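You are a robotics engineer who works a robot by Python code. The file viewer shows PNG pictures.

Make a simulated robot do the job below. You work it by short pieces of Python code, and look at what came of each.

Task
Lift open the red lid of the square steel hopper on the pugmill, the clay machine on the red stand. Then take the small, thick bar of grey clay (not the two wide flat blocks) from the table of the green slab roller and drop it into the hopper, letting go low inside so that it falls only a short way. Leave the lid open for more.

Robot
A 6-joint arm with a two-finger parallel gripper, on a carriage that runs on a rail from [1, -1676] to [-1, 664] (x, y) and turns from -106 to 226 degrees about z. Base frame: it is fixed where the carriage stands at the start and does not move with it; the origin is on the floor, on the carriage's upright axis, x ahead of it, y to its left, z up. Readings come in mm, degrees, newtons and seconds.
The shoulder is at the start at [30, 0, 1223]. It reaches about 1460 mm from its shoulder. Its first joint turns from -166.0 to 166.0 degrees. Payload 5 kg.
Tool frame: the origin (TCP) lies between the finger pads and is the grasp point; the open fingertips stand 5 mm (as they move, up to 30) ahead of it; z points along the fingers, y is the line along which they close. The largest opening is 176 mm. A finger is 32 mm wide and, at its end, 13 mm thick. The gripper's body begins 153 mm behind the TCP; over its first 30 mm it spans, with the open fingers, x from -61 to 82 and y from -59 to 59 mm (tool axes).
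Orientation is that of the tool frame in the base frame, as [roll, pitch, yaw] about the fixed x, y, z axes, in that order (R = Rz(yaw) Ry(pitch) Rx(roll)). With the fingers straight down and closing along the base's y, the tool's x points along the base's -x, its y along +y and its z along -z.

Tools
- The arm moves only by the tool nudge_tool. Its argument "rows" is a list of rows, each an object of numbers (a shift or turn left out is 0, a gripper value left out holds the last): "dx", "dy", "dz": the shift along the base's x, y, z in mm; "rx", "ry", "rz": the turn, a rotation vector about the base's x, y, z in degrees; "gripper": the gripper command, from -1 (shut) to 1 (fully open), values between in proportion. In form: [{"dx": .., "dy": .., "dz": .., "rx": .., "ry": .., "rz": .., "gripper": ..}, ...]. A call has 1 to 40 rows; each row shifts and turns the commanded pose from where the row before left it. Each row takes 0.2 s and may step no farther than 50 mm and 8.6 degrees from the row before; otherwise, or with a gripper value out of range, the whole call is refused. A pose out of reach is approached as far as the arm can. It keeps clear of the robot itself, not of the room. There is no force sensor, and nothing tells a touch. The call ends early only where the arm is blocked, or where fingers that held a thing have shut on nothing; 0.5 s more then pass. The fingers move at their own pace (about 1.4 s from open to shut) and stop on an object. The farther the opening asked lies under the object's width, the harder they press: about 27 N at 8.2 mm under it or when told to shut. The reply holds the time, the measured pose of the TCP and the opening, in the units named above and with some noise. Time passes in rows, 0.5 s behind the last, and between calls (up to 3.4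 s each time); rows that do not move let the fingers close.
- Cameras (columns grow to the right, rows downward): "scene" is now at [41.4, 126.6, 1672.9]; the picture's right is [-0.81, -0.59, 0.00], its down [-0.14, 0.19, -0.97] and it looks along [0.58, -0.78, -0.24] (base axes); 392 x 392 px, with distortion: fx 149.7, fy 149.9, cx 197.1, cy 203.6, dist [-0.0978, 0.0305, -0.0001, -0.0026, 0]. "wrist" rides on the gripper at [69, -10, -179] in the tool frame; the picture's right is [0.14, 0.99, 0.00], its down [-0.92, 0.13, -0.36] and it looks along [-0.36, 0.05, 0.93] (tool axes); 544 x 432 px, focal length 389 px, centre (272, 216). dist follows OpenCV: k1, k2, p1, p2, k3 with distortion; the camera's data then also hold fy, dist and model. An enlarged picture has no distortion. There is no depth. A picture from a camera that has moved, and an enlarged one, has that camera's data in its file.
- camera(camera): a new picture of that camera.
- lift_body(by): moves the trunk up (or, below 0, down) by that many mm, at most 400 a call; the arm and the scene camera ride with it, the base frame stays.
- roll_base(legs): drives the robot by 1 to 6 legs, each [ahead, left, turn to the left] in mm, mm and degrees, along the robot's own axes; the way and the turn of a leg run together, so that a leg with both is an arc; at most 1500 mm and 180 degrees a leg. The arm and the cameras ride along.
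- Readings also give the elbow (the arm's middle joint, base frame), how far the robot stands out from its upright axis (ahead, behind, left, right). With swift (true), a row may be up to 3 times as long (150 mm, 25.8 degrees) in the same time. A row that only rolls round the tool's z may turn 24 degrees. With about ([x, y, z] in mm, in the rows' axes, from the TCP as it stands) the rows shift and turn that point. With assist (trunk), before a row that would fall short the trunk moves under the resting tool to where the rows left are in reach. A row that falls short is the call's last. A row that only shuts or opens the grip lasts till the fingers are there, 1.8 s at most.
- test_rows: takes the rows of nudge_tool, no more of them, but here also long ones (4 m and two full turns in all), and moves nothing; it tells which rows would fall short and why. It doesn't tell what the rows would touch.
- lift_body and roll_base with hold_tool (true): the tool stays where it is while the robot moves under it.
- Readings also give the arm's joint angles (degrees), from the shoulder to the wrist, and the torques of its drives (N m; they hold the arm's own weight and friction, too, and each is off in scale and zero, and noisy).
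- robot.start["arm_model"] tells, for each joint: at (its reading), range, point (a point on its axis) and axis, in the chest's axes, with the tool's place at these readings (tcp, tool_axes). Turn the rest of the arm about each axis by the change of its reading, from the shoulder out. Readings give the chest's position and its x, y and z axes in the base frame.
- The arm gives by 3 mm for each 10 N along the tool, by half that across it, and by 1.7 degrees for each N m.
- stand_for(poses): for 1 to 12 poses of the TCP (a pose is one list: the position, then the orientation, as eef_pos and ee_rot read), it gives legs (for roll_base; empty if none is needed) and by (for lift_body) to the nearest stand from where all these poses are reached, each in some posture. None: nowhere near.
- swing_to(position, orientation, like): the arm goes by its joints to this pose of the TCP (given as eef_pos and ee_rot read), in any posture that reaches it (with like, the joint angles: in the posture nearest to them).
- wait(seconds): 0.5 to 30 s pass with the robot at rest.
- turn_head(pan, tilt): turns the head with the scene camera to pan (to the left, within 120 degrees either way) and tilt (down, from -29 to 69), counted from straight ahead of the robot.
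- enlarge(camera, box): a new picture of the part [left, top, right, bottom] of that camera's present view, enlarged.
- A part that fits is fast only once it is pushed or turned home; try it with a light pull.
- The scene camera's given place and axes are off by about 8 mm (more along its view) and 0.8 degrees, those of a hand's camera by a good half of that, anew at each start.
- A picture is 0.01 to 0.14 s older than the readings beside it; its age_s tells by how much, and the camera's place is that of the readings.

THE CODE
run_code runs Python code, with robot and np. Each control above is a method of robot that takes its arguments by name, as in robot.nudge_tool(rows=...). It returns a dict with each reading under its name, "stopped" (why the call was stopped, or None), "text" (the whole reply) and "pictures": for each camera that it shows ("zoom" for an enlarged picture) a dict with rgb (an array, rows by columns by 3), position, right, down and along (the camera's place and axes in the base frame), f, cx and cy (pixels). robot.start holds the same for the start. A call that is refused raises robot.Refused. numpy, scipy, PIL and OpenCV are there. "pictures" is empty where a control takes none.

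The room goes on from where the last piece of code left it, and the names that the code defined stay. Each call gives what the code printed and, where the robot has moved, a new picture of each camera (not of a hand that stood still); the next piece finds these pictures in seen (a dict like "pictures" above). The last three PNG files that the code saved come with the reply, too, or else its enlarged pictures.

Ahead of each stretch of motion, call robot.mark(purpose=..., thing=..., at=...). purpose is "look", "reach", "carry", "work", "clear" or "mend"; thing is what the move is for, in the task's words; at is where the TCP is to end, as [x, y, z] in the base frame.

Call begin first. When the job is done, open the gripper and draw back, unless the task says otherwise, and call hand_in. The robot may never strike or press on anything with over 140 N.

Request:
begin()

```text
The code runs in /workdir/runs/start0.
time_s: 0.0
eef_pos: [499.0, 569.0, 1315.1]
ee_rot: [180.0, 0.0, -179.9]
gripper_width: 176.1
joint angles: [-50.6, 22.6, 0.0, 92.2, 0.0, 65.2, 50.6]
joint torques: [-4.44, -57.3, -7.75, -13.67, 1.21, -0.13, -0.27]
elbow: [214.3, 224.5, 1808.9]
trunk travel left (down, up): [-190.0, 160.0]
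robot x, y, heading: [1.3, 1.0, 0.1]
stands out: [565.0, 247.0, 894.0, 1906.0]
chest position: [0.5, 0.3, 1222.5]
chest axes: [[1.0, 0.0, 0.0], [0.0, 1.0, 0.0], [0.0, 0.0, 1.0]]
head pan, tilt: [-53.6, 13.8]
at 0 s; pictures: scene, wrist
```

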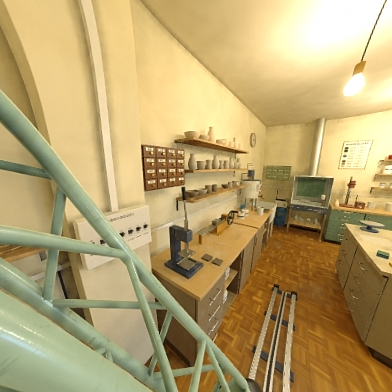

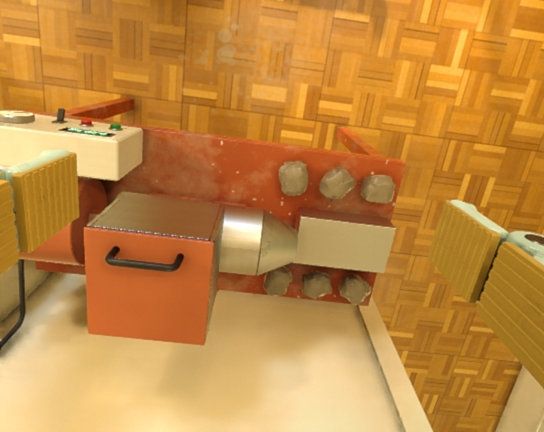

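```python
s=robot.start
for k,v in s.items():
    if k!='pictures': print(k, v)
for c,p in s['pictures'].items():
    print(c,{k:(v if k!='rgb' else v.shape) for k,v in p.items()})
print([m for m in dir(robot) if not m.startswith('_')])
```

```text
stopped None
text time_s: 0.0
eef_pos: [499.0, 569.0, 1315.1]
ee_rot: [180.0, 0.0, -179.9]
gripper_width: 176.1
joint angles: [-50.6, 22.6, 0.0, 92.2, 0.0, 65.2, 50.6]
joint torques: [-4.44, -57.3, -7.75, -13.67, 1.21, -0.13, -0.27]
elbow: [214.3, 224.5, 1808.9]
trunk travel left (down, up): [-190.0, 160.0]
robot x, y, heading: [1.3, 1.0, 0.1]
stands out: [565.0, 247.0, 894.0, 1906.0]
chest position: [0.5, 0.3, 1222.5]
chest axes: [[1.0, 0.0, 0.0], [0.0, 1.0, 0.0], [0.0, 0.0, 1.0]]
head pan, tilt: [-53.6, 13.8]
time_s 0.0
eef_pos [499.0, 569.0, 1315.1]
ee_rot [180.0, 0.0, -179.9]
gripper_width 176.1
joint angles [-50.6, 22.6, 0.0, 92.2, 0.0, 65.2, 50.6]
joint torques [-4.44, -57.3, -7.75, -13.67, 1.21, -0.13, -0.27]
elbow [214.3, 224.5, 1808.9]
trunk travel left (down, up) [-190.0, 160.0]
robot x, y, heading [1.3, 1.0, 0.1]
stands out [565.0, 247.0, 894.0, 1906.0]
chest position [0.5, 0.3, 1222.5]
chest axes [[1.0, 0.0, 0.0], [0.0, 1.0, 0.0], [0.0, 0.0, 1.0]]
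head pan, tilt [-53.6, 13.8]
arm_model {'at': [-50.57, 22.61, 0.0, 92.23, 0.0, 65.16, 50.57], 'range': [[-164.0, 164.0], [-84.0, 118.0], [0.0, 0.0], [2.0, 147.0], [-164.0, 164.0], [-115.0, 115.0], [-172.0, 172.0]], 'point': [[30.0, 0.0, -178.0], [30.0, 0.0, 0.0], [77.6, 57.9, 179.9], [215.0, 225.0, 582.4], [313.8, 345.1, 560.0], [498.2, 569.3, 425.6], [498.2, 569.3, 355.6]], 'axis': [[0.0, 0.0, -1.0], [-0.7724, 0.6351, 0.0], [0.0, 0.0, 0.0], [-0.7724, 0.6351, 0.0], [0.5764, 0.7009, -0.4201], [-0.7724, 0.6351, 0.0], [0.0001, 0.0, -1.0]], 'slides': [False, False, False, False, False, False, False], 'tcp': [498.2, 569.3, 92.6], 'tool_axes': [[-1.0, 0.0, -0.0001], [0.0, 1.0, 0.0], [0.0001, 0.0, -1.0]]}
scene {'position': array([  41.4,  126.6, 1672.9]), 'right': array([-0.8052, -0.593 ,  0.    ]), 'down': array([-0.1414,  0.1921, -0.9711]), 'along': array([ 0.5759, -0.782 , -0.2385]), 'f': 149.7, 'cx': 197.1, 'cy': 203.6, 'fy': 149.9, 'dist': array([-0.0978,  0.0305, -0.0001, -0.0026,  0.    ]), 'model': 'radial', 'age_s': 0.041, 'rgb': (392, 392, 3)}
wrist {'position': array([ 430.4,  559.8, 1493.4]), 'right': array([-0.1367,  0.9906, -0.0015]), 'down': array([0.9227, 0.1279, 0.3637]), 'along': array([ 0.3605,  0.0483, -0.9315]), 'f': 388.9, 'cx': 272.0, 'cy': 216.0, 'age_s': 0.049, 'rgb': (432, 544, 3)}
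['Refused', 'start']
at 0 s; pictures: none, as the robot has not moved
```

```python
from PIL import Image
import cv2
def save(p,name,scale=1):
    im=Image.fromarray(np.asarray(p['rgb']).astype(np.uint8))
    if scale!=1: im=im.resize((int(im.width*scale),int(im.height*scale)),Image.LANCZOS)
    im.save(name)
def info(p): return {k:(np.round(v,4).tolist() if isinstance(v,np.ndarray) else v) for k,v in p.items() if k!='rgb'}
P={}
P['w0']=robot.start['pictures']['wrist']; P['s0']=robot.start['pictures']['scene']
robot.mark(purpose="look",thing="pugmill and slab roller",at=[499,569,1315])
r=robot.turn_head(pan=45,tilt=35)
print(r['text'])
p=robot.camera(camera='scene')['pictures']['scene']; P['s1']=p; print(info(p)); save(p,'s1.png',2.5)
```

```text
time_s: 1.0
eef_pos: [499.0, 569.0, 1315.1]
ee_rot: [180.0, 0.0, -179.9]
gripper_width: 176.1
joint angles: [-50.6, 22.6, 0.0, 92.2, 0.0, 65.2, 50.6]
joint torques: [-4.14, -56.93, -7.38, -13.68, 1.29, -0.06, -0.34]
elbow: [214.3, 224.5, 1808.9]
trunk travel left (down, up): [-190.0, 160.0]
robot x, y, heading: [1.3, 1.0, 0.1]
stands out: [565.0, 247.0, 894.0, 1906.0]
chest position: [0.5, 0.3, 1222.5]
chest axes: [[1.0, 0.0, 0.0], [0.0, 1.0, 0.0], [0.0, 0.0, 1.0]]
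head pan, tilt: [-50.3, 14.4]
cut short: leg 1
{'position': [46.3, 130.4, 1671.7], 'right': [-0.7689, -0.6394, 0.0], 'down': [-0.1595, 0.1918, -0.9684], 'along': [0.6192, -0.7446, -0.2494], 'f': 149.7, 'cx': 197.1, 'cy': 203.6, 'fy': 149.9, 'dist': [-0.0978, 0.0305, -0.0001, -0.0026, 0.0], 'model': 'radial', 'age_s': 0.046}
at 1 s; pictures: scene, wrist, s1.png
```

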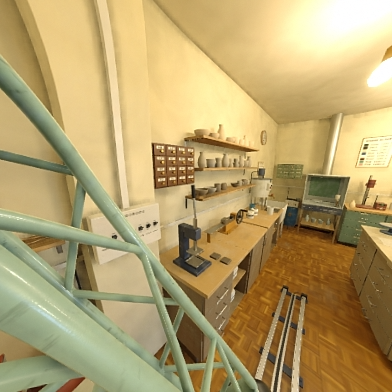

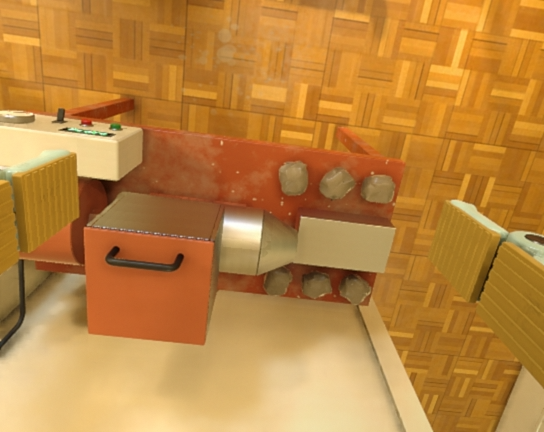

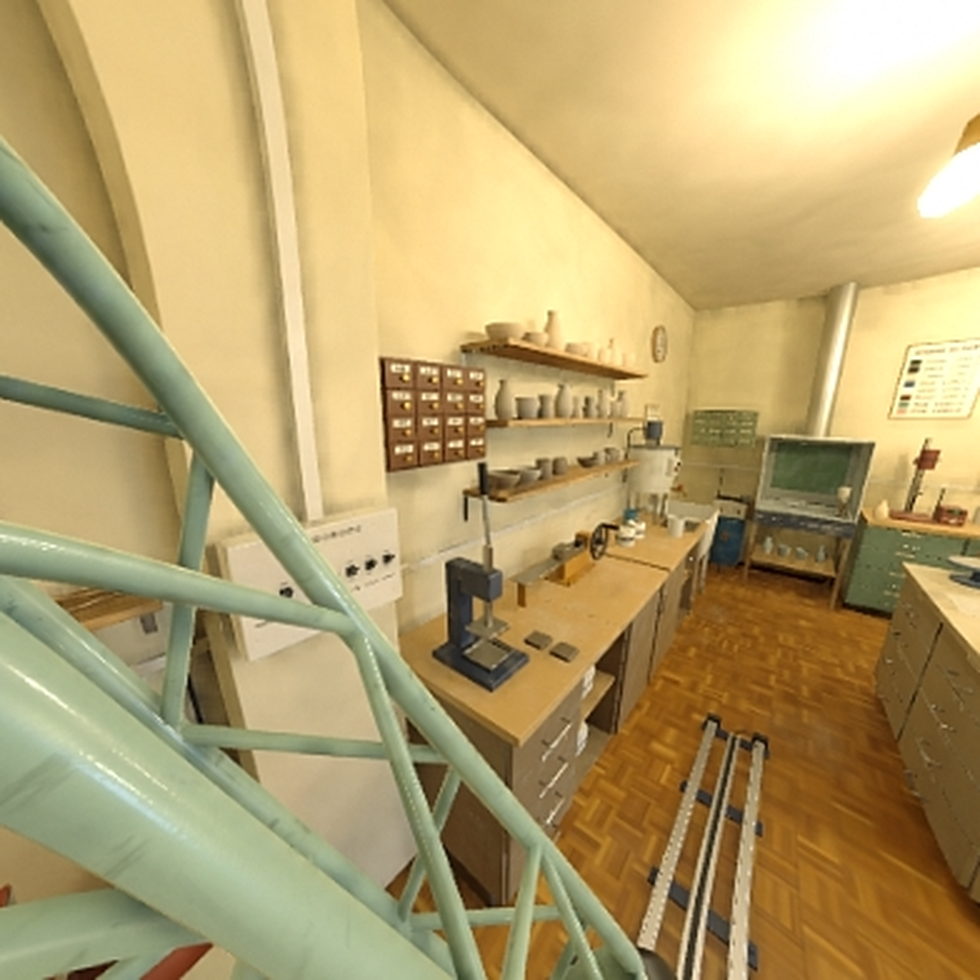

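```python
r=robot.turn_head(pan=-120,tilt=28)
print(r['text'])
p=robot.camera(camera='scene')['pictures']['scene']; P['s2']=p; print(info(p)); save(p,'s2.png',2.5)
```

```text
time_s: 2.9
eef_pos: [499.0, 569.0, 1315.1]
ee_rot: [180.0, 0.0, -179.9]
gripper_width: 176.1
joint angles: [-50.6, 22.6, 0.0, 92.2, 0.0, 65.2, 50.6]
joint torques: [-4.55, -57.24, -7.69, -14.11, 1.13, -0.14, -0.29]
elbow: [214.3, 224.5, 1808.9]
trunk travel left (down, up): [-190.0, 160.0]
robot x, y, heading: [1.3, 1.0, 0.1]
stands out: [565.0, 247.0, 894.0, 1906.0]
chest position: [0.5, 0.3, 1222.5]
chest axes: [[1.0, 0.0, 0.0], [0.0, 1.0, 0.0], [0.0, 0.0, 1.0]]
head pan, tilt: [-120.0, 28.1]
{'position': [-70.2, 123.1, 1647.4], 'right': [-0.8658, 0.5004, 0.0], 'down': [0.2355, 0.4074, -0.8824], 'along': [-0.4415, -0.7639, -0.4706], 'f': 149.7, 'cx': 197.1, 'cy': 203.6, 'fy': 149.9, 'dist': [-0.0978, 0.0305, -0.0001, -0.0026, 0.0], 'model': 'radial', 'age_s': 0.054}
at 3 s; pictures: scene, wrist, s2.png
```

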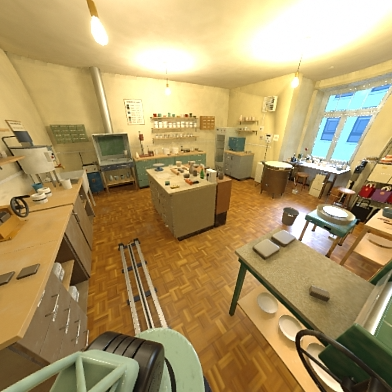

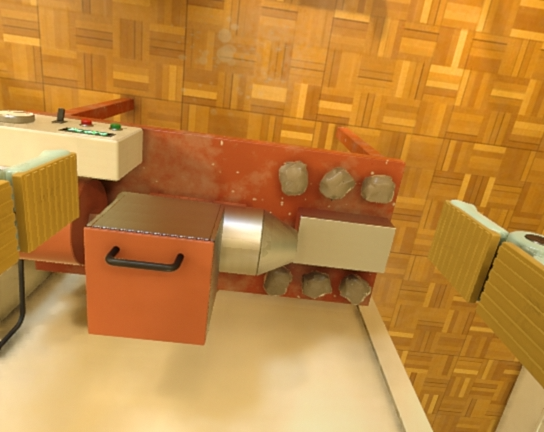

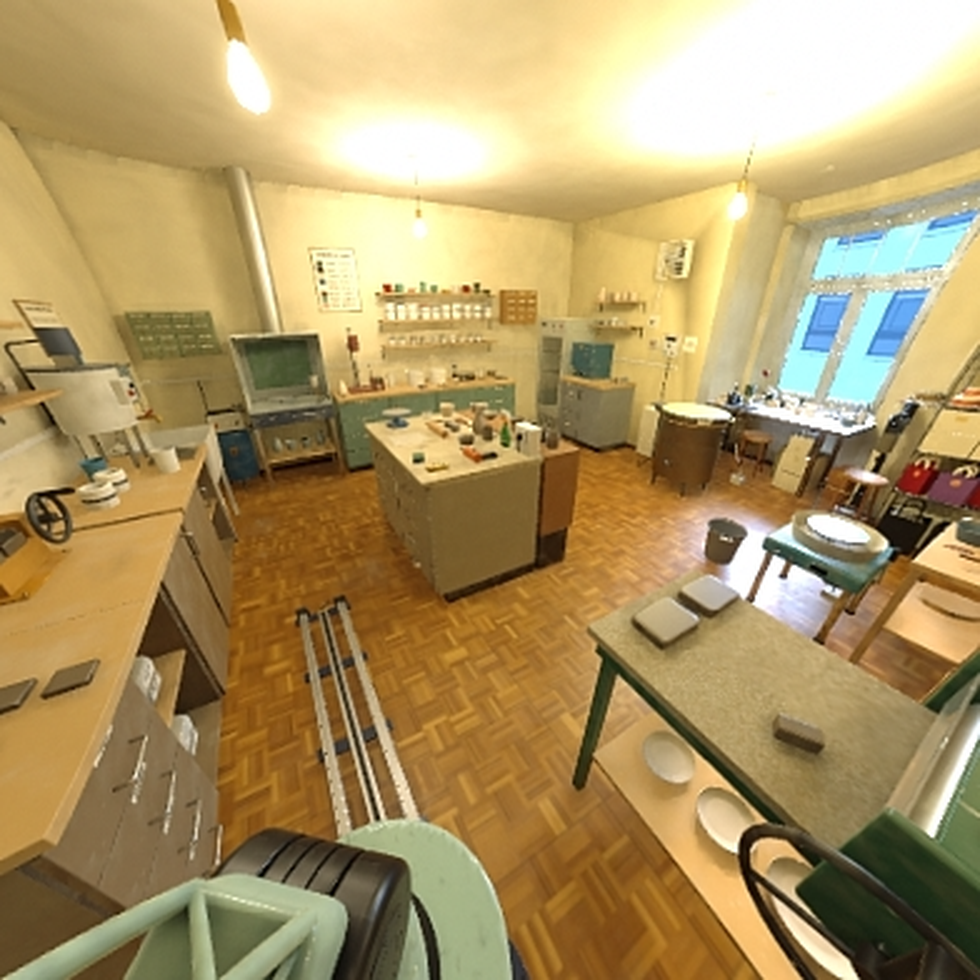

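```python
def zoom(cam,box,name):
    r=robot.enlarge(camera=cam,box=box); p=r['pictures']['zoom']; P[name]=p; save(p,name+'.png'); print(name,p['rgb'].shape,info(p)); return p
zoom('scene',[285,260,351,326],'zbar');
zoom('scene',[222,215,392,385],'ztab');
zoom('wrist',[70,175,250,355],'zlid');
```

```text
zbar (392, 392, 3) {'position': [-70.2, 123.1, 1647.4], 'right': [-0.8658, 0.5004, 0.0], 'down': [0.2355, 0.4074, -0.8824], 'along': [-0.4415, -0.7639, -0.4706], 'f': 769.6, 'cx': -475.4, 'cy': -298.7, 'age_s': 0.054}
ztab (392, 392, 3) {'position': [-70.2, 123.1, 1647.4], 'right': [-0.8658, 0.5004, 0.0], 'down': [0.2355, 0.4074, -0.8824], 'along': [-0.4415, -0.7639, -0.4706], 'f': 312.6, 'cx': -52.3, 'cy': -21.3, 'age_s': 0.054}
zlid (432, 544, 3) {'position': [430.4, 559.8, 1493.4], 'right': [-0.1367, 0.9906, -0.0015], 'down': [0.9226, 0.1278, 0.3637], 'along': [0.3605, 0.0483, -0.9315], 'f': 933.2, 'cx': 540.8, 'cy': 98.4, 'age_s': 0.029}
at 3 s; pictures: zbar.png, ztab.png, zlid.png
```

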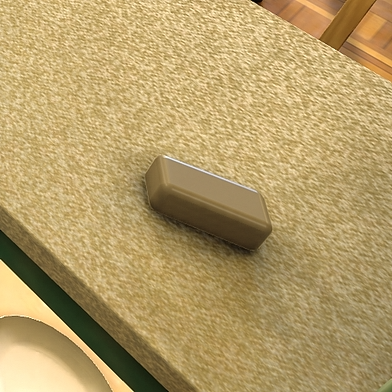

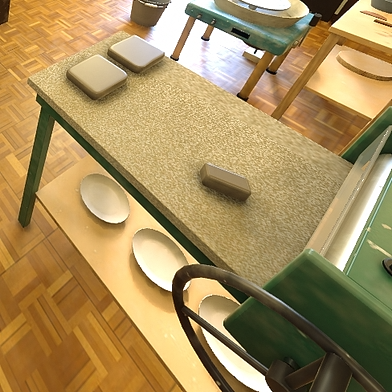

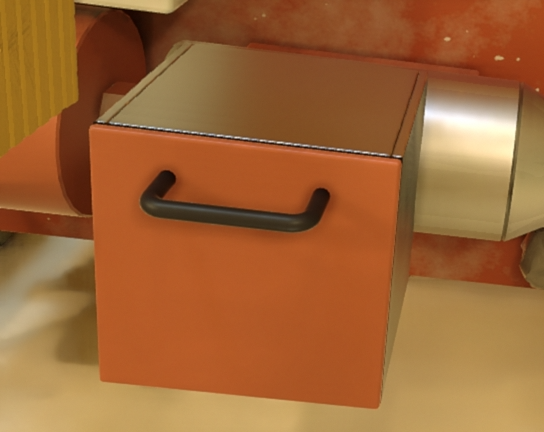

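```python
def ray(p,u,v):
    f=p['f']; fy=p.get('fy',f)
    if 'dist' in p and p.get('dist') is not None:
        K=np.array([[f,0,p['cx']],[0,fy,p['cy']],[0,0,1.]])
        x,y=cv2.undistortPointsIter(np.array([[[u,v]]],float),K,np.array(p['dist'],float),None,None,(3,100,1e-9))[0,0]
    else: x,y=(u-p['cx'])/f,(v-p['cy'])/fy
    d=np.array(p['along'])+x*np.array(p['right'])+y*np.array(p['down'])
    return np.array(p['position'],float),d/np.linalg.norm(d)
def onz(p,u,v,z):
    o,d=ray(p,u,v); return o+d*(z-o[2])/d[2]
def proj(p,X):
    d=np.array(X,float)-p['position']; x=d@p['right']/(d@p['along']); y=d@p['down']/(d@p['along'])
    if p.get('dist') is not None:
        k1,k2,p1,p2,k3=p['dist']; r2=x*x+y*y; s=1+k1*r2+k2*r2*r2+k3*r2**3
        x,y=x*s+2*p1*x*y+p2*(r2+2*x*x), y*s+p1*(r2+2*y*y)+2*p2*x*y
    return np.array([p['cx']+p['f']*x,p['cy']+p.get('fy',p['f'])*y])
def tri(obs):
    A=np.zeros((3,3));b=np.zeros(3);R=[]
    for p,u,v in obs:
        o,d=ray(p,u,v); M=np.eye(3)-np.outer(d,d); A+=M;b+=M@o;R.append((M,o))
    X=np.linalg.solve(A,b); return X,[round(float(np.linalg.norm(M@(X-o))),1) for M,o in R]
np.set_printoptions(precision=1,suppress=True)
for z in (900,1000,1100):
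    print(z,[onz(P['zlid'],*uv,z) for uv in [(90,125),(402,158),(380,408),(100,381),(167,178),(321,195)]])
print('floor leg', onz(P['ztab'],24,226,0), 'corner ray', [onz(P['ztab'],28,79,z) for z in (750,800,850,900)])
for z in (750,800,850,900): print(z,onz(P['zbar'],210,190,z+35))
print('stand feet',onz(P['w0'],133,103,0),onz(P['w0'],343,130,0))
for z in (500,600,700): print(z,onz(P['w0'],405,161,z),onz(P['w0'],369,305,z))
print('wall',onz(P['w0'],375,305,0),onz(P['w0'],432,431,0))
```

```text
900 [array([722.3, 284.8, 900. ]), array([717.8, 500.4, 900. ]), array([935.6, 501.2, 900. ]), array([939.8, 284.4, 900. ]), array([756.1, 337.2, 900. ]), array([754.6, 445.7, 900. ])]
1000 [array([ 673.1,  331.1, 1000. ]), array([ 669.3,  510.4, 1000. ]), array([ 850.5,  511.1, 1000. ]), array([ 853.9,  330.8, 1000. ]), array([ 701.2,  374.7, 1000. ]), array([ 700. ,  464.9, 1000. ])]
1100 [array([ 623.9,  377.5, 1100. ]), array([ 620.9,  520.4, 1100. ]), array([ 765.3,  521. , 1100. ]), array([ 768.1,  377.2, 1100. ]), array([ 646.3,  412.2, 1100. ]), array([ 645.4,  484.2, 1100. ])]
floor leg [-727.8 -327.2    0. ] corner ray [array([-770.7, -477.7,  750. ]), array([-731.7, -444.3,  800. ]), array([-692.6, -410.8,  850. ]), array([-653.6, -377.3,  900. ])]
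750 [-959.5   73.3  785. ]
800 [-907.9   76.2  835. ]
850 [-856.3   79.1  885. ]
900 [-804.8   82.   935. ]
stand feet [633.9  65.8   0. ] [624.4 856.2   0. ]
500 [615.5 932.5 500. ] [1059.7  939.8  500. ]
600 [596.9 895.  600. ] [996.3 901.6 600. ]
700 [578.2 857.5 700. ] [933.  863.3 700. ]
wall [1372.6 1158.     0. ] [2094.  1635.5    0. ]
at 3 s; pictures: none, as the robot has not moved
```

```python
p=P['s1']
print('wall base',onz(p,415/2.5,858/2.5,0),onz(p,390/2.5,888/2.5,0))
def onx(p,u,v,x):
    o,d=ray(p,u,v); return o+d*(x-o[0])/d[0]
for x in (900,1000,1100,1200):
    print(x,'shelf',onx(p,160/2.5,605/2.5,x),onx(p,55/2.5,600/2.5,x),onx(p,90/2.5,628/2.5,x),'arch',onx(p,245/2.5,770/2.5,x),onx(p,60/2.5,0/2.5,x))
im=Image.fromarray(P['s1']['rgb']).crop((0,180,180,392)).resize((900,1060),Image.LANCZOS); im.save('c1.png')
save(P['w0'],'w0.png',2)
```

```text
wall base [ 910.1 -435.8   -0. ] [ 903.5 -314.5    0. ]
900 shelf [ 900.    72.4 1334.8] [ 900.   190.4 1393.4] [ 900.   165.5 1330.4] arch [900.    7.2 876.5] [ 900.    -4.6 2200.7]
1000 shelf [1000.    65.6 1295.3] [1000.   197.4 1360.8] [1000.   169.6 1290.4] arch [1000.    -7.2  783.3] [1000.   -20.4 2262.6]
1100 shelf [1100.    58.8 1255.9] [1100.   204.5 1328.2] [1100.   173.7 1250.5] arch [1100.   -21.6  690.2] [1100.   -36.2 2324.6]
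1200 shelf [1200.    52.  1216.4] [1200.   211.5 1295.6] [1200.   177.8 1210.5] arch [1200.   -36.1  597. ] [1200.   -52.  2386.5]
at 3 s; pictures: c1.png, w0.png
```

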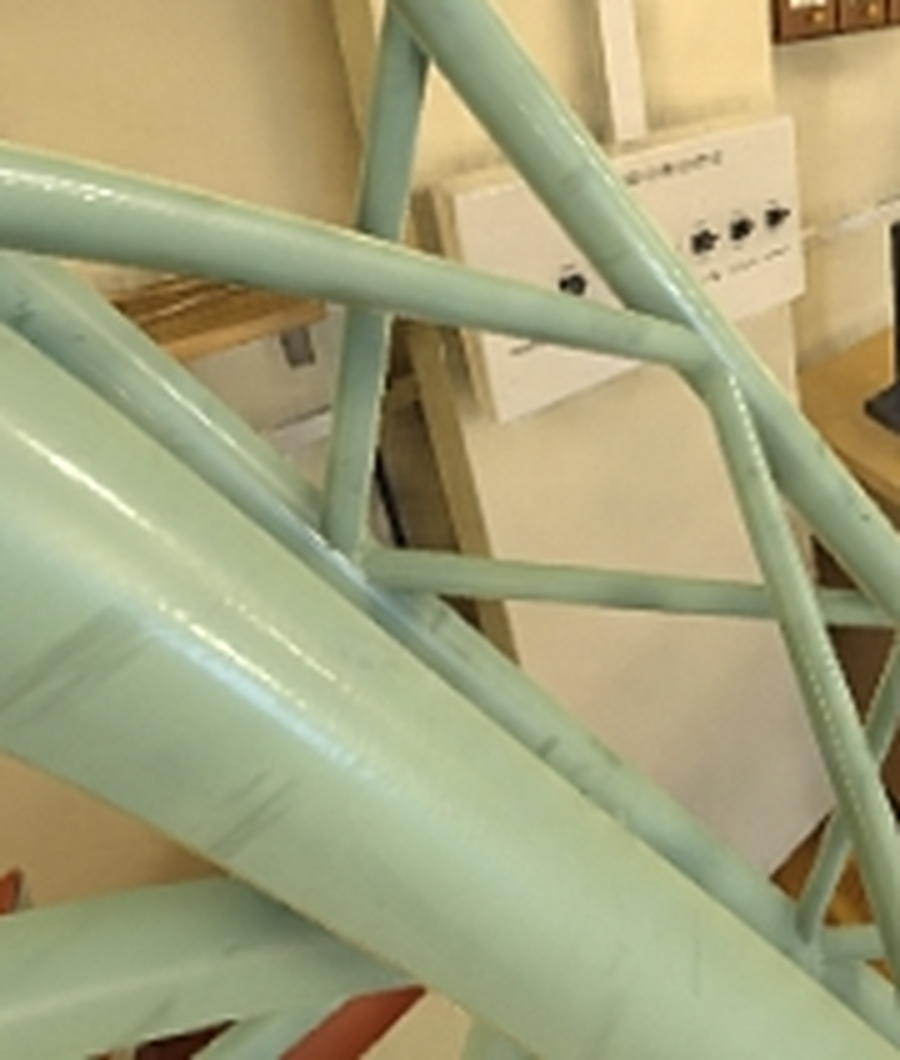

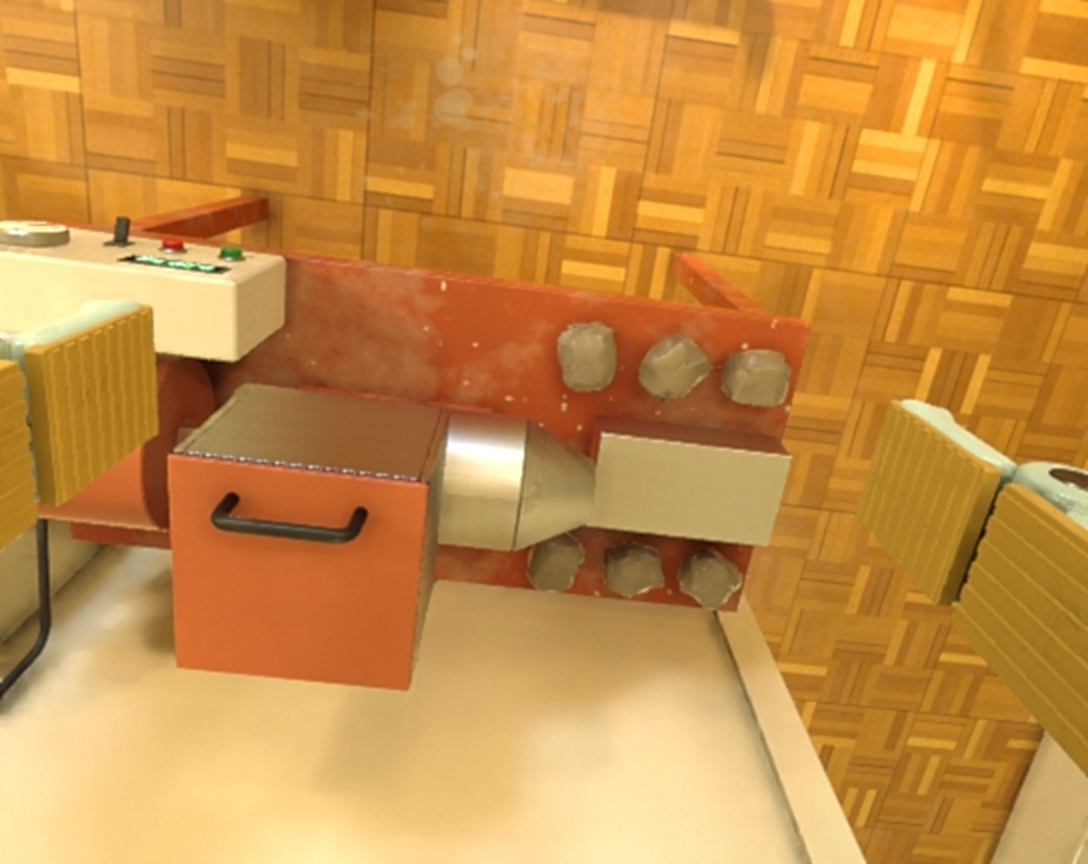

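```python
robot.mark(purpose="reach",thing="red lid of the hopper",at=[499,569,1315])
r=robot.roll_base(legs=[[0,400,0]],hold_tool=True)
print(r['text'])
r=robot.turn_head(pan=-12,tilt=30)
print(r['text'])
p=robot.camera(camera='scene')['pictures']['scene']; P['s3']=p; print(info(p)); save(p,'s3.png',2.5)
```

```text
time_s: 16.1
eef_pos: [496.5, 575.1, 1314.4]
ee_rot: [179.9, 0.1, -179.8]
gripper_width: 176.1
joint angles: [-19.8, 3.1, 0.0, 120.1, 0.1, 56.7, 19.7]
joint torques: [-4.37, -27.61, -8.27, -12.85, 1.09, 0.04, -0.46]
elbow: [106.7, 433.5, 1869.4]
trunk travel left (down, up): [-190.0, 160.0]
robot x, y, heading: [1.3, 406.9, 0.2]
stands out: [565.0, 247.0, 490.0, 2311.0]
chest position: [-2.2, 403.0, 1222.3]
chest axes: [[1.0, 0.0037, -0.0001], [-0.0037, 1.0, -0.0002], [0.0001, 0.0002, 1.0]]
head pan, tilt: [-120.0, 28.1]
time_s: 17.2
eef_pos: [496.4, 574.6, 1314.5]
ee_rot: [180.0, 0.1, -179.8]
gripper_width: 176.1
joint angles: [-19.8, 3.1, 0.0, 120.1, 0.0, 56.7, 19.9]
joint torques: [-4.26, -26.78, -7.68, -13.17, 1.11, -0.14, -0.3]
elbow: [106.7, 433.5, 1869.4]
trunk travel left (down, up): [-190.0, 160.0]
robot x, y, heading: [1.3, 406.7, 0.2]
stands out: [565.0, 247.0, 490.0, 2310.0]
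chest position: [-2.2, 402.6, 1222.3]
chest axes: [[1.0, 0.0037, 0.0], [-0.0037, 1.0, 0.0], [0.0, 0.0, 1.0]]
head pan, tilt: [-116.7, 28.1]
cut short: leg 1
{'position': [-66.3, 523.9, 1647.4], 'right': [-0.895, 0.446, 0.0], 'down': [0.2099, 0.4212, -0.8824], 'along': [-0.3936, -0.7897, -0.4706], 'f': 149.7, 'cx': 197.1, 'cy': 203.6, 'fy': 149.9, 'dist': [-0.0978, 0.0305, -0.0001, -0.0026, 0.0], 'model': 'radial', 'age_s': 0.047}
at 17 s; pictures: scene, wrist, s3.png
```

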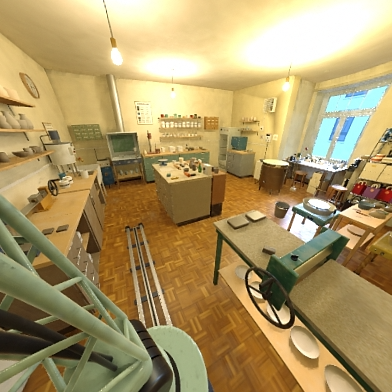

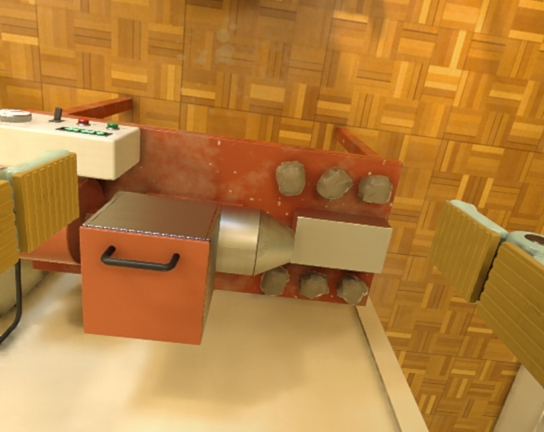

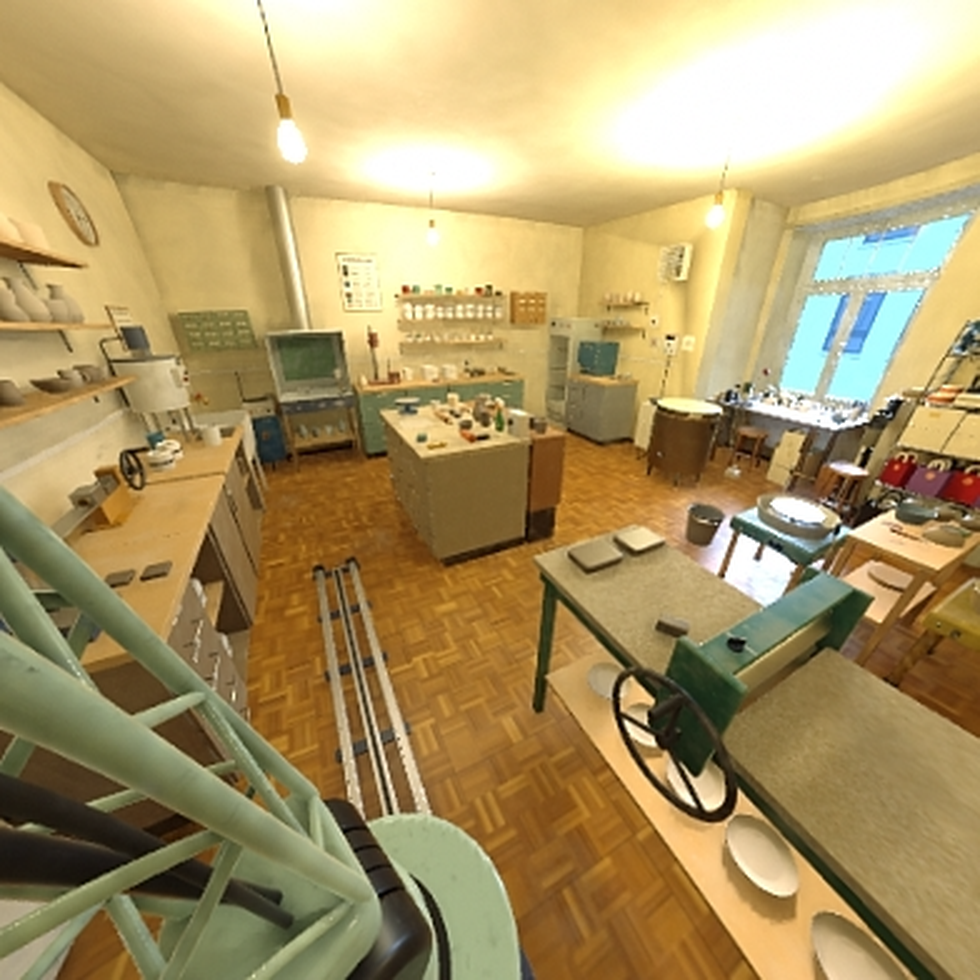

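```python
P['w1']=robot.camera(camera='wrist')['pictures']['wrist']
zoom('wrist',[66,178,246,358],'zlid1');
zoom('scene',[236,218,302,284],'zbar2');
zoom('scene',[205,190,355,340],'ztab2');
```

```text
zlid1 (432, 544, 3) {'position': [429.3, 565.2, 1494.1], 'right': [-0.1405, 0.9901, 0.0004], 'down': [0.9225, 0.1307, 0.3633], 'along': [0.3596, 0.0514, -0.9317], 'f': 933.2, 'cx': 550.4, 'cy': 91.2, 'age_s': 0.055}
zbar2 (392, 392, 3) {'position': [-66.3, 523.9, 1647.4], 'right': [-0.895, 0.446, 0.0], 'down': [0.2099, 0.4212, -0.8824], 'along': [-0.3936, -0.7897, -0.4706], 'f': 798.3, 'cx': -209.5, 'cy': -72.1, 'age_s': 0.047}
ztab2 (392, 392, 3) {'position': [-66.3, 523.9, 1647.4], 'right': [-0.895, 0.446, 0.0], 'down': [0.2099, 0.4212, -0.8824], 'along': [-0.3936, -0.7897, -0.4706], 'f': 355.1, 'cx': -18.8, 'cy': 37.8, 'age_s': 0.047}
at 17 s; pictures: zlid1.png, zbar2.png, ztab2.png
```

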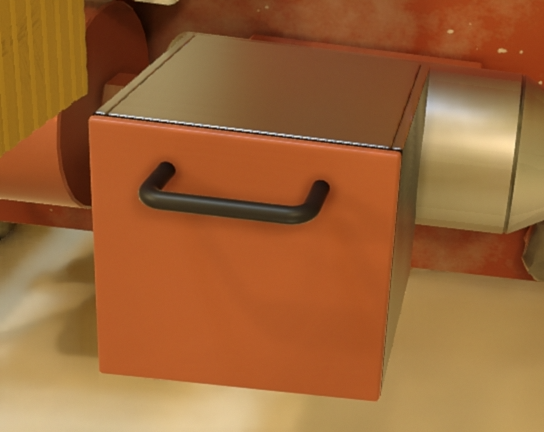

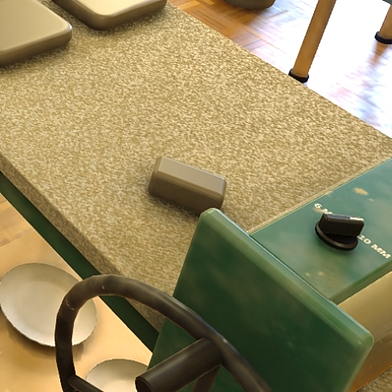

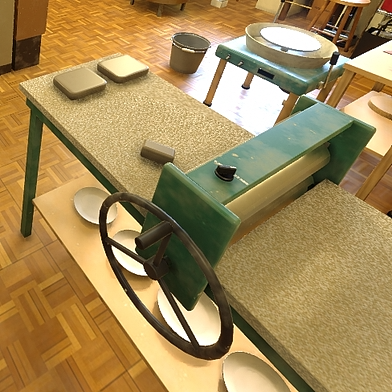

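```python
print('table corner',tri([(P['ztab'],28,79),(P['ztab2'],20,84)]))
print('bar top far L',tri([(P['zbar'],163,156),(P['zbar2'],162,157)]))
print('bar top far R',tri([(P['zbar'],257,192),(P['zbar2'],224,178)]))
print('bar centre',tri([(P['zbar'],209,202),(P['zbar2'],188,185)]))
print('frame corner',tri([(P['ztab'],310,249),(P['ztab2'],168,164)]))
print('bulb',tri([(P['s2'],258/2.5,112/2.5),(P['s3'],295/2.5,163/2.5)]))
from scipy.spatial.transform import Rotation as Rot
def Rof(e): return Rot.from_euler('xyz',e,degrees=True)
def Rlid(phi,sgn=1):
    z=np.array([np.sin(np.radians(phi)),0,-np.cos(np.radians(phi))]); x=np.array([0,sgn*1.,0]); y=np.cross(z,x)
    return Rot.from_matrix(np.c_[x,y,z])
def row(dp,dr,g=None):
    d=dict(dx=float(dp[0]),dy=float(dp[1]),dz=float(dp[2]),rx=float(dr[0]),ry=float(dr[1]),rz=float(dr[2]))
    if g is not None: d['gripper']=float(g)
    return d
def line(p0,R0,p1,R1,g=None,step=40,astep=8,n=None):
    dp=np.array(p1,float)-np.array(p0,float); dr=(R1*R0.inv()).as_rotvec(degrees=True)
    if n is None: n=int(max(1,np.ceil(np.linalg.norm(dp)/step),np.ceil(np.linalg.norm(dr)/astep)))
    return [row(dp/n,dr/n,g) for i in range(n)]
def gw(w): return 2*w/176.-1
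cur=r
for sgn in (1,-1):
    rows=line(cur['eef_pos'],Rof(cur['ee_rot']),[630,410,1120],Rlid(40,sgn))+line([630,410,1120],Rlid(40,sgn),[730,405,980],Rlid(40,sgn))
    print(sgn,len(rows),robot.test_rows(rows=rows)['text'])
```

```text
table corner (array([-699.5, -415. ,  845. ]), [2.3, 2.3])
bar top far L (array([-852.1,   40.3,  888.2]), [0.5, 0.5])
bar top far R (array([-890.5,  102.6,  889.1]), [1.2, 1.2])
bar centre (array([-852.4,   83.4,  876.8]), [1.2, 1.2])
frame corner (array([-685.3,  206.6, 1034.5]), [1.2, 1.2])
bulb (array([ -207.1, -1578.5,  2233.3]), [3.0, 3.0])
1 18 would fall short: row 12, 13, 17 (row 12: joint 3, 4 at its end (1 is at the shoulder); short by 19.0 mm and 7.0 degrees; another posture of the arm reaches the last pose; with assist the robot looks for a place from which the rows are in reach)
-1 18 would fall short: row 12, 13 (row 12: joint 3 at its end (1 is at the shoulder); short by 11.0 mm and 4.0 degrees; another posture of the arm reaches the last pose; with assist the robot looks for a place from which the rows are in reach)
at 17 s; pictures: scene, wrist
```

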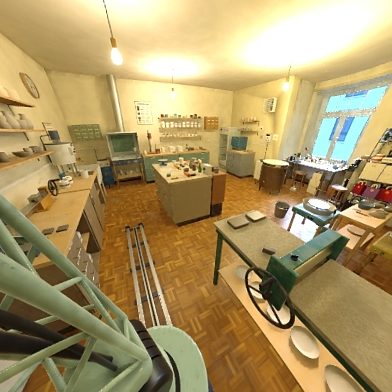

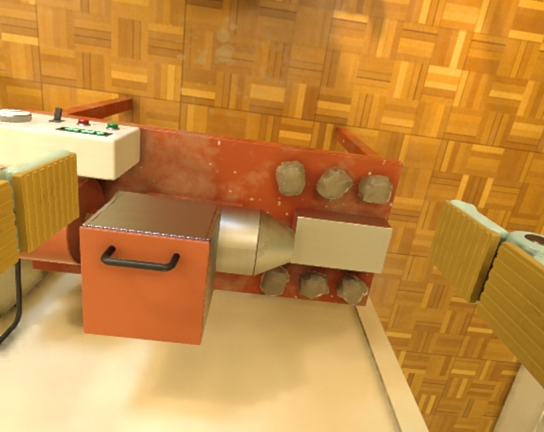

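```python
AM=robot.start['arm_model']
def fk(q,chest=(0,0,1222.5),head=0):
    R=np.eye(3);t=np.zeros(3);pts=[]
    for i in range(7):
        a=np.array(AM['axis'][i],float); pt=np.array(AM['point'][i],float); pts.append(R@pt+t)
        if np.linalg.norm(a)<.5: continue
        Ri=Rot.from_rotvec(a/np.linalg.norm(a)*(q[i]-AM['at'][i]),degrees=True).as_matrix()
        t=t+R@(pt-Ri@pt); R=R@Ri
    H=Rot.from_euler('z',head,degrees=True).as_matrix()
    return H@(R@np.array(AM['tcp'])+t)+chest, H@R@np.array(AM['tool_axes']).T, [H@p+chest for p in pts]
tgt=[705,407,1110]
rows=line(cur['eef_pos'],Rof(cur['ee_rot']),tgt,Rlid(10,1),g=gw(70))
t=robot.test_rows(rows=rows)['text'];print(t)
if 'would fall short' not in t:
    robot.mark(purpose="reach",thing="handle of the red lid",at=tgt)
    cur=robot.nudge_tool(rows=rows); print(cur['text'])
    P['w2']=robot.camera(camera='wrist')['pictures']['wrist']; save(P['w2'],'w2.png',2)
```

```text
every row is in reach
time_s: 20.1
eef_pos: [706.4, 408.3, 1111.6]
ee_rot: [170.0, -0.2, 89.9]
gripper_width: 69.5
joint angles: [0.0, 24.4, 0.0, 120.1, 0.2, 25.6, 90.2]
joint torques: [-4.06, -53.92, -7.97, -10.94, 1.45, -0.82, -0.5]
elbow: [338.3, 404.6, 1793.9]
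joints allow a turn about the tool's z of: [80.0, -260.0]
trunk travel left (down, up): [-190.0, 160.0]
robot x, y, heading: [1.3, 406.7, 0.2]
stands out: [766.0, 247.0, 490.0, 2310.0]
chest position: [-2.0, 402.6, 1222.4]
chest axes: [[1.0, 0.0038, -0.0001], [-0.0038, 1.0, 0.0], [0.0001, 0.0, 1.0]]
head pan, tilt: [-116.7, 28.1]
at 20 s; pictures: scene, wrist, w2.png
```

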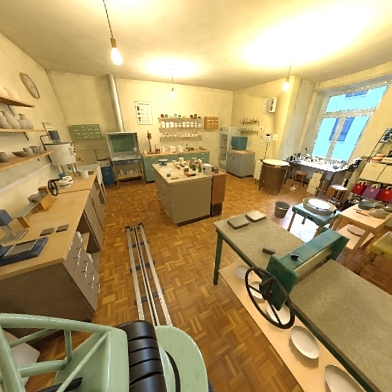

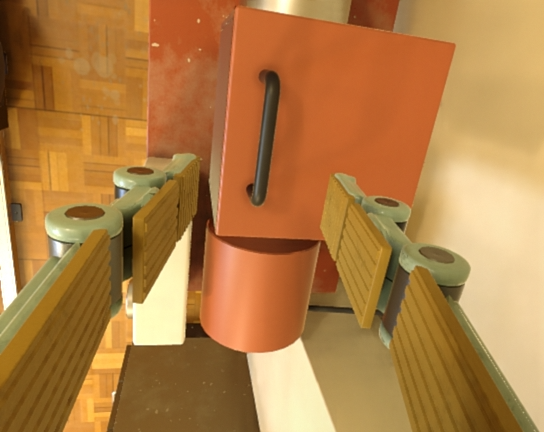

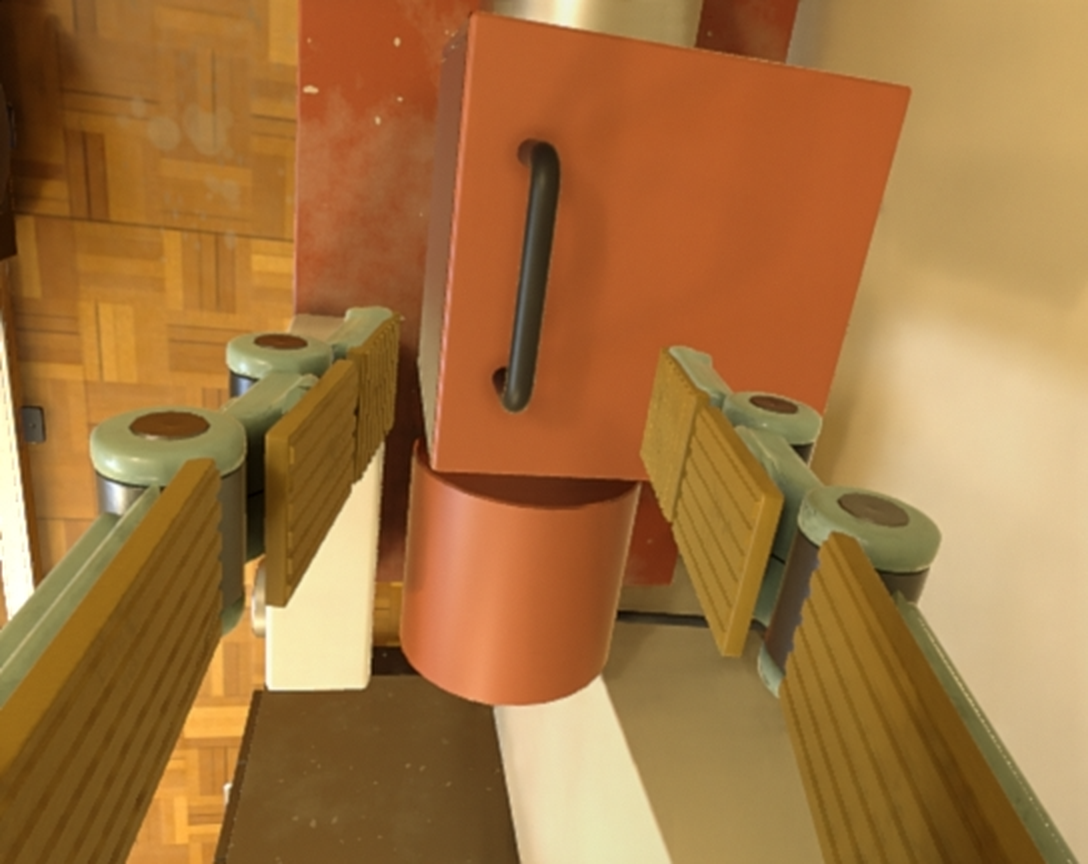

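```python
w2=P['w2']
for n,a,b in [('front -y',(90,125),(435,470)),('front +y',(402,158),(473,13)),('back +y',(380,408),(910,87)),('post -y',(167,178),(506,381)),('post +y',(321,195),(531,152))]:
    print(n,tri([(P['zlid'],*a),(w2,b[0]/2,b[1]/2)]))
zoom('wrist',[190,50,350,220],'zh2')
robot.mark(purpose="look",thing="room above the red lid",at=tgt)
r=robot.turn_head(pan=-8,tilt=25)
print(r['text'])
p=robot.camera(camera='scene')['pictures']['scene']; P['s4']=p; print(info(p)); save(p,'s4.png',2.5)
```

```text
front -y (array([693.9, 317.7, 955.2]), [6.7, 6.7])
front +y (array([689.4, 509.9, 962.6]), [3.7, 3.7])
back +y (array([851.1, 510.6, 998.5]), [0.7, 0.7])
post -y (array([719. , 368.7, 967.5]), [5.8, 5.8])
post +y (array([714.7, 464.6, 976.6]), [4.6, 4.6])
zh2 (432, 544, 3) {'position': [666.4, 476.3, 1284.7], 'right': [0.9757, 0.136, 0.1715], 'down': [0.0628, -0.9245, 0.3761], 'along': [0.2097, -0.3562, -0.9106], 'f': 988.1, 'cx': 277.1, 'cy': 421.8, 'age_s': 0.035}
time_s: 22.4
eef_pos: [706.3, 408.2, 1111.5]
ee_rot: [169.9, 0.0, 89.9]
gripper_width: 69.5
joint angles: [-0.1, 24.3, 0.0, 120.2, 0.0, 25.4, 90.4]
joint torques: [-4.41, -52.83, -7.59, -10.44, 1.05, -1.09, -0.27]
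elbow: [336.7, 404.1, 1795.1]
trunk travel left (down, up): [-190.0, 160.0]
robot x, y, heading: [1.3, 406.7, 0.2]
stands out: [766.0, 247.0, 490.0, 2310.0]
chest position: [-2.2, 402.6, 1222.3]
chest axes: [[1.0, 0.0037, 0.0], [-0.0037, 1.0, 0.0], [0.0, 0.0, 1.0]]
head pan, tilt: [-7.9, 25.0]
{'position': [79.2, 600.2, 1652.8], 'right': [-0.1344, -0.9909, 0.0], 'down': [-0.419, 0.0568, -0.9062], 'along': [0.898, -0.1218, -0.4228], 'f': 149.7, 'cx': 197.1, 'cy': 203.6, 'fy': 149.9, 'dist': [-0.0978, 0.0305, -0.0001, -0.0026, 0.0], 'model': 'radial', 'age_s': 0.05}
at 22 s; pictures: scene, wrist, zh2.png, s4.png
```

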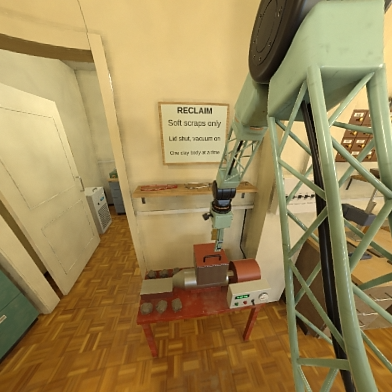

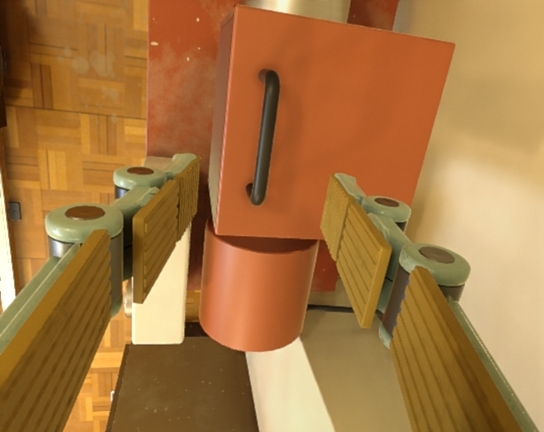

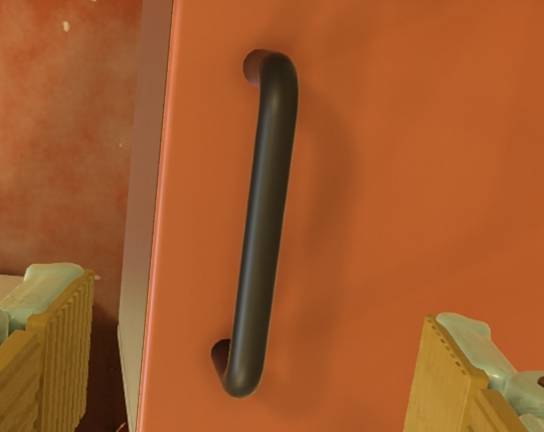

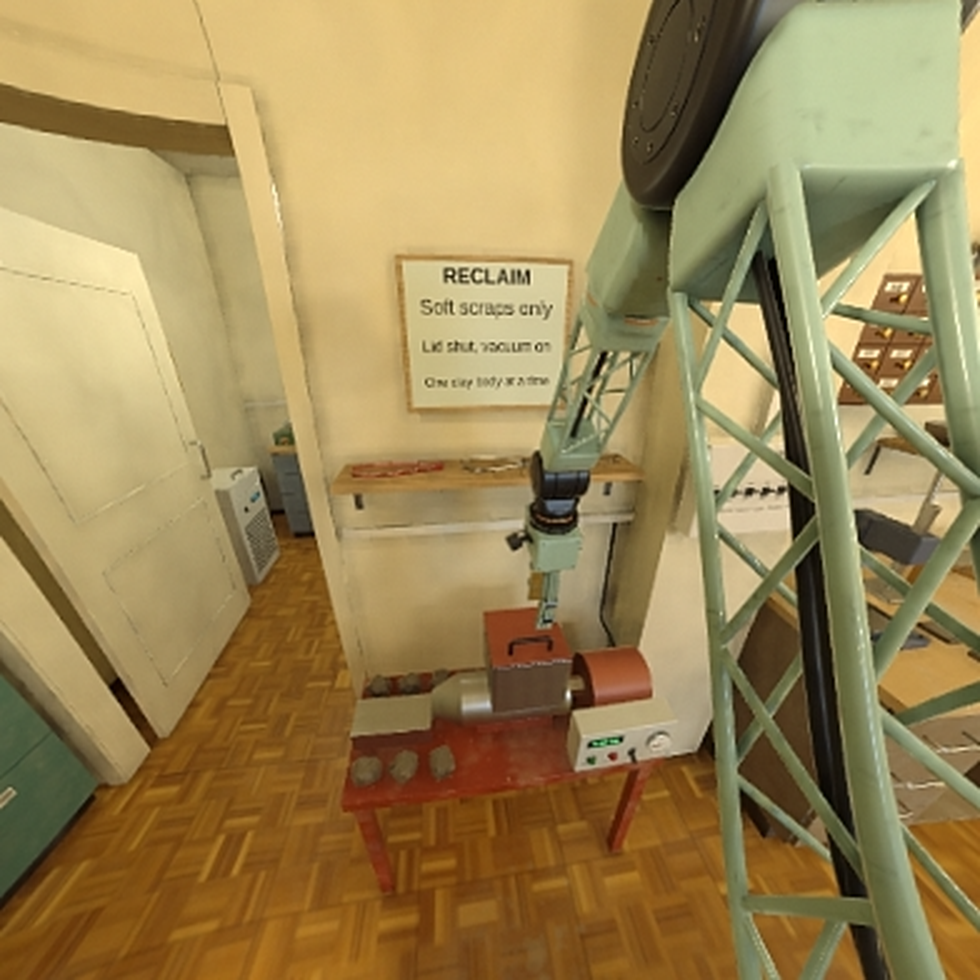

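```python
zoom('scene',[178,225,244,291],'zs_lid');
zoom('scene',[125,150,265,290],'zs_all');
zoom('wrist',[190,0,490,250],'zw2');
```

```text
zs_lid (392, 392, 3) {'position': [79.2, 600.2, 1652.8], 'right': [-0.1344, -0.9909, 0.0], 'down': [-0.419, 0.0568, -0.9062], 'along': [0.898, -0.1218, -0.4228], 'f': 842.4, 'cx': 112.7, 'cy': -120.7, 'age_s': 0.05}
zs_all (392, 392, 3) {'position': [79.2, 600.2, 1652.8], 'right': [-0.1344, -0.9909, 0.0], 'down': [-0.419, 0.0568, -0.9062], 'along': [0.898, -0.1218, -0.4228], 'f': 399.1, 'cx': 200.8, 'cy': 148.7, 'age_s': 0.05}
zw2 (432, 544, 3) {'position': [666.0, 476.4, 1284.1], 'right': [0.9754, 0.1365, 0.1728], 'down': [0.0623, -0.9235, 0.3785], 'along': [0.2113, -0.3585, -0.9094], 'f': 671.9, 'cx': 154.5, 'cy': 373.2, 'age_s': 0.025}
at 22 s; pictures: zs_lid.png, zs_all.png, zw2.png
```

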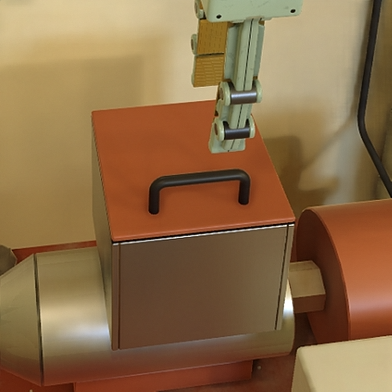

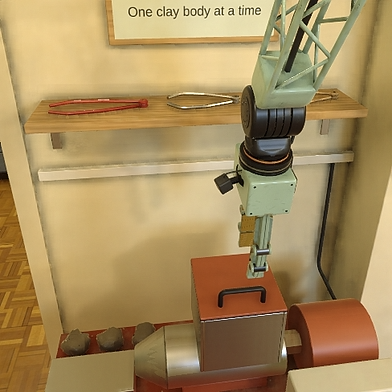

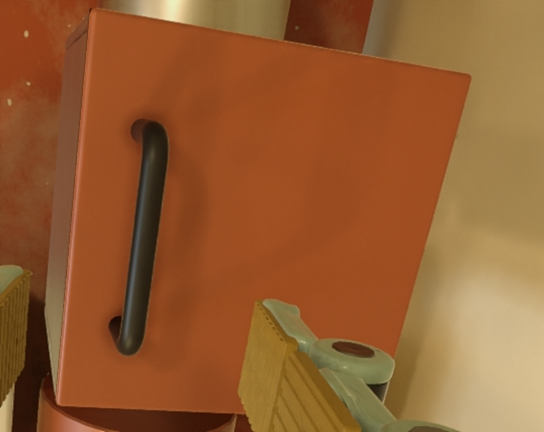

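```python
from scipy.optimize import least_squares
def corr(p,e):
    A=np.c_[p['right'],p['down'],p['along']]
    A2=A@Rot.from_rotvec(e[3:],degrees=True).as_matrix()
    q=dict(p); q['position']=p['position']+A@e[:3]; q['right'],q['down'],q['along']=A2.T; return q
def lidpts(g):
    cx,cy,z,a,b,yaw,hx,hl,hh=g
    Rz=Rot.from_euler('z',yaw,degrees=True)
    L={'F-':(-a/2,-b/2,0),'F+':(-a/2,b/2,0),'B+':(a/2,b/2,0),'B-':(a/2,-b/2,0),'P-':(-a/2+hx,-hl/2,0),'P+':(-a/2+hx,hl/2,0),'H':(-a/2+hx,0,hh)}
    return {k:Rz.apply(v)+[cx,cy,z] for k,v in L.items()}
OBS=[('zlid','w',{'F-':(90,125),'F+':(402,159),'B+':(380,408),'B-':(100,381),'P-':(167,178),'P+':(321,195),'H':(231,215)}),
('zlid1','w',{'F-':(89,117),'F+':(402,152),'B+':(379,401),'B-':(99,372),'P-':(166,170),'P+':(321,188),'H':(229,207)}),
('zw2','w',{'F-':(57,405),'F+':(91,9),'B+':(472,74),'P-':(119,327),'P+':(142,130),'H':(143,245)}),
('zs_lid','s',{'F-':(295,218),'F+':(111,237),'B+':(91,111),'P-':(243.5,201),'P+':(154,210),'H':(199,178)})]
def res(x):
    L=lidpts(x[:9]);out=[]
    for n,c,o in OBS:
        q=corr(P[n],x[9:15] if c=='w' else x[15:21])
        for k,uv in o.items():
            d=proj(q,L[k])-uv
            if k=='H':
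                t=proj(q,L[k]+[0,1,0])-proj(q,L[k]); t/=np.linalg.norm(t); out+=[(d[0]*t[1]-d[1]*t[0])/1.5]
            else: out+=list(d/1.5)
    return np.r_[out,x[9:12]/4,x[12:15]/.45,x[15:18]/8,x[18:21]/.8]
x0=np.r_[800,410,950,200,200,0,30,100,35,np.zeros(12)]
sol=least_squares(res,x0); X=sol.x
np.set_printoptions(precision=2,suppress=True)
print(X[:9],X[9:15],X[15:]); print(sol.fun); print(np.sqrt(np.diag(np.linalg.inv(sol.jac.T@sol.jac))))
print(lidpts(X[:9]))
es=X[15:21]; ew=X[9:15]
q=corr(P['zs_all'],es); q1=corr(P['s1'],es)
print('shelf corner',tri([(q,367,110),(q1,160/2.5,605/2.5)]))
for x in (900,950,1000,1050): print(x,'front',onx(q,25,125,x),onx(q,367,110,x),'back',onx(q,42,100,x),onx(q,337,88,x),'duct',onx(q,200,167,x))
q=corr(P['zw2'],ew)
for z in (550,580): print('stand back',onz(q,370,20,z))
```

```text
[800.73 416.01 938.17 199.95 199.77   0.38  30.84 101.2   39.53] [4.03 3.2  1.77 0.22 0.65 0.22] [ 1.67  2.88 -8.74 -0.31 -0.15 -0.35]
[-0.19  0.08 -0.39  1.17  0.1  -0.02  0.82 -0.45  0.84 -0.72  1.56 -0.5
  0.31 -0.99  0.17 -1.64  1.16 -0.4  -0.09  0.07  0.44  0.13 -0.47  0.3
 -0.65 -0.09 -0.84  0.62 -0.61 -0.67 -0.25  0.16  0.46 -0.48  0.51  0.55
 -0.76  0.59 -0.03  0.53  0.61 -0.45 -0.72 -0.02 -0.22 -0.71  0.11  0.2
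  1.01  0.8   0.44  0.5   1.45  0.49  0.21  0.36 -1.09 -0.39 -0.18 -0.43]
[2.78 1.83 5.58 1.99 1.85 0.41 0.59 1.14 1.33 2.44 2.63 3.72 0.24 0.24
 0.38 6.55 6.63 6.14 0.38 0.39 0.45]
{'F-': array([701.42, 315.46, 938.17]), 'F+': array([700.1 , 515.23, 938.17]), 'B+': array([900.04, 516.55, 938.17]), 'B-': array([901.37, 316.79, 938.17]), 'P-': array([731.93, 364.95, 938.17]), 'P+': array([731.26, 466.15, 938.17]), 'H': array([731.59, 415.55, 977.71])}
shelf corner (array([ 921.84,   80.43, 1321.45]), [5.8, 5.8])
900 front [ 900.    866.81 1334.93] [ 900.     95.24 1336.04] back [ 900.    823.42 1388.84] [ 900.    178.43 1392.37] duct [ 900.    491.27 1209.77]
950 front [ 950.    882.9  1315.71] [ 950.     64.85 1316.89] back [ 950.    836.9  1372.87] [ 950.    153.05 1376.62] duct [ 950.    484.73 1183.02]
1000 front [1000.    898.98 1296.5 ] [1000.     34.46 1297.75] back [1000.    850.37 1356.91] [1000.    127.67 1360.86] duct [1000.    478.2  1156.27]
1050 front [1050.    915.07 1277.29] [1050.      4.07 1278.6 ] back [1050.    863.84 1340.94] [1050.    102.29 1345.11] duct [1050.    471.66 1129.51]
stand back [1023.57  597.65  550.  ]
stand back [1009.15  592.57  580.  ]
at 22 s; pictures: none, as the robot has not moved
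```

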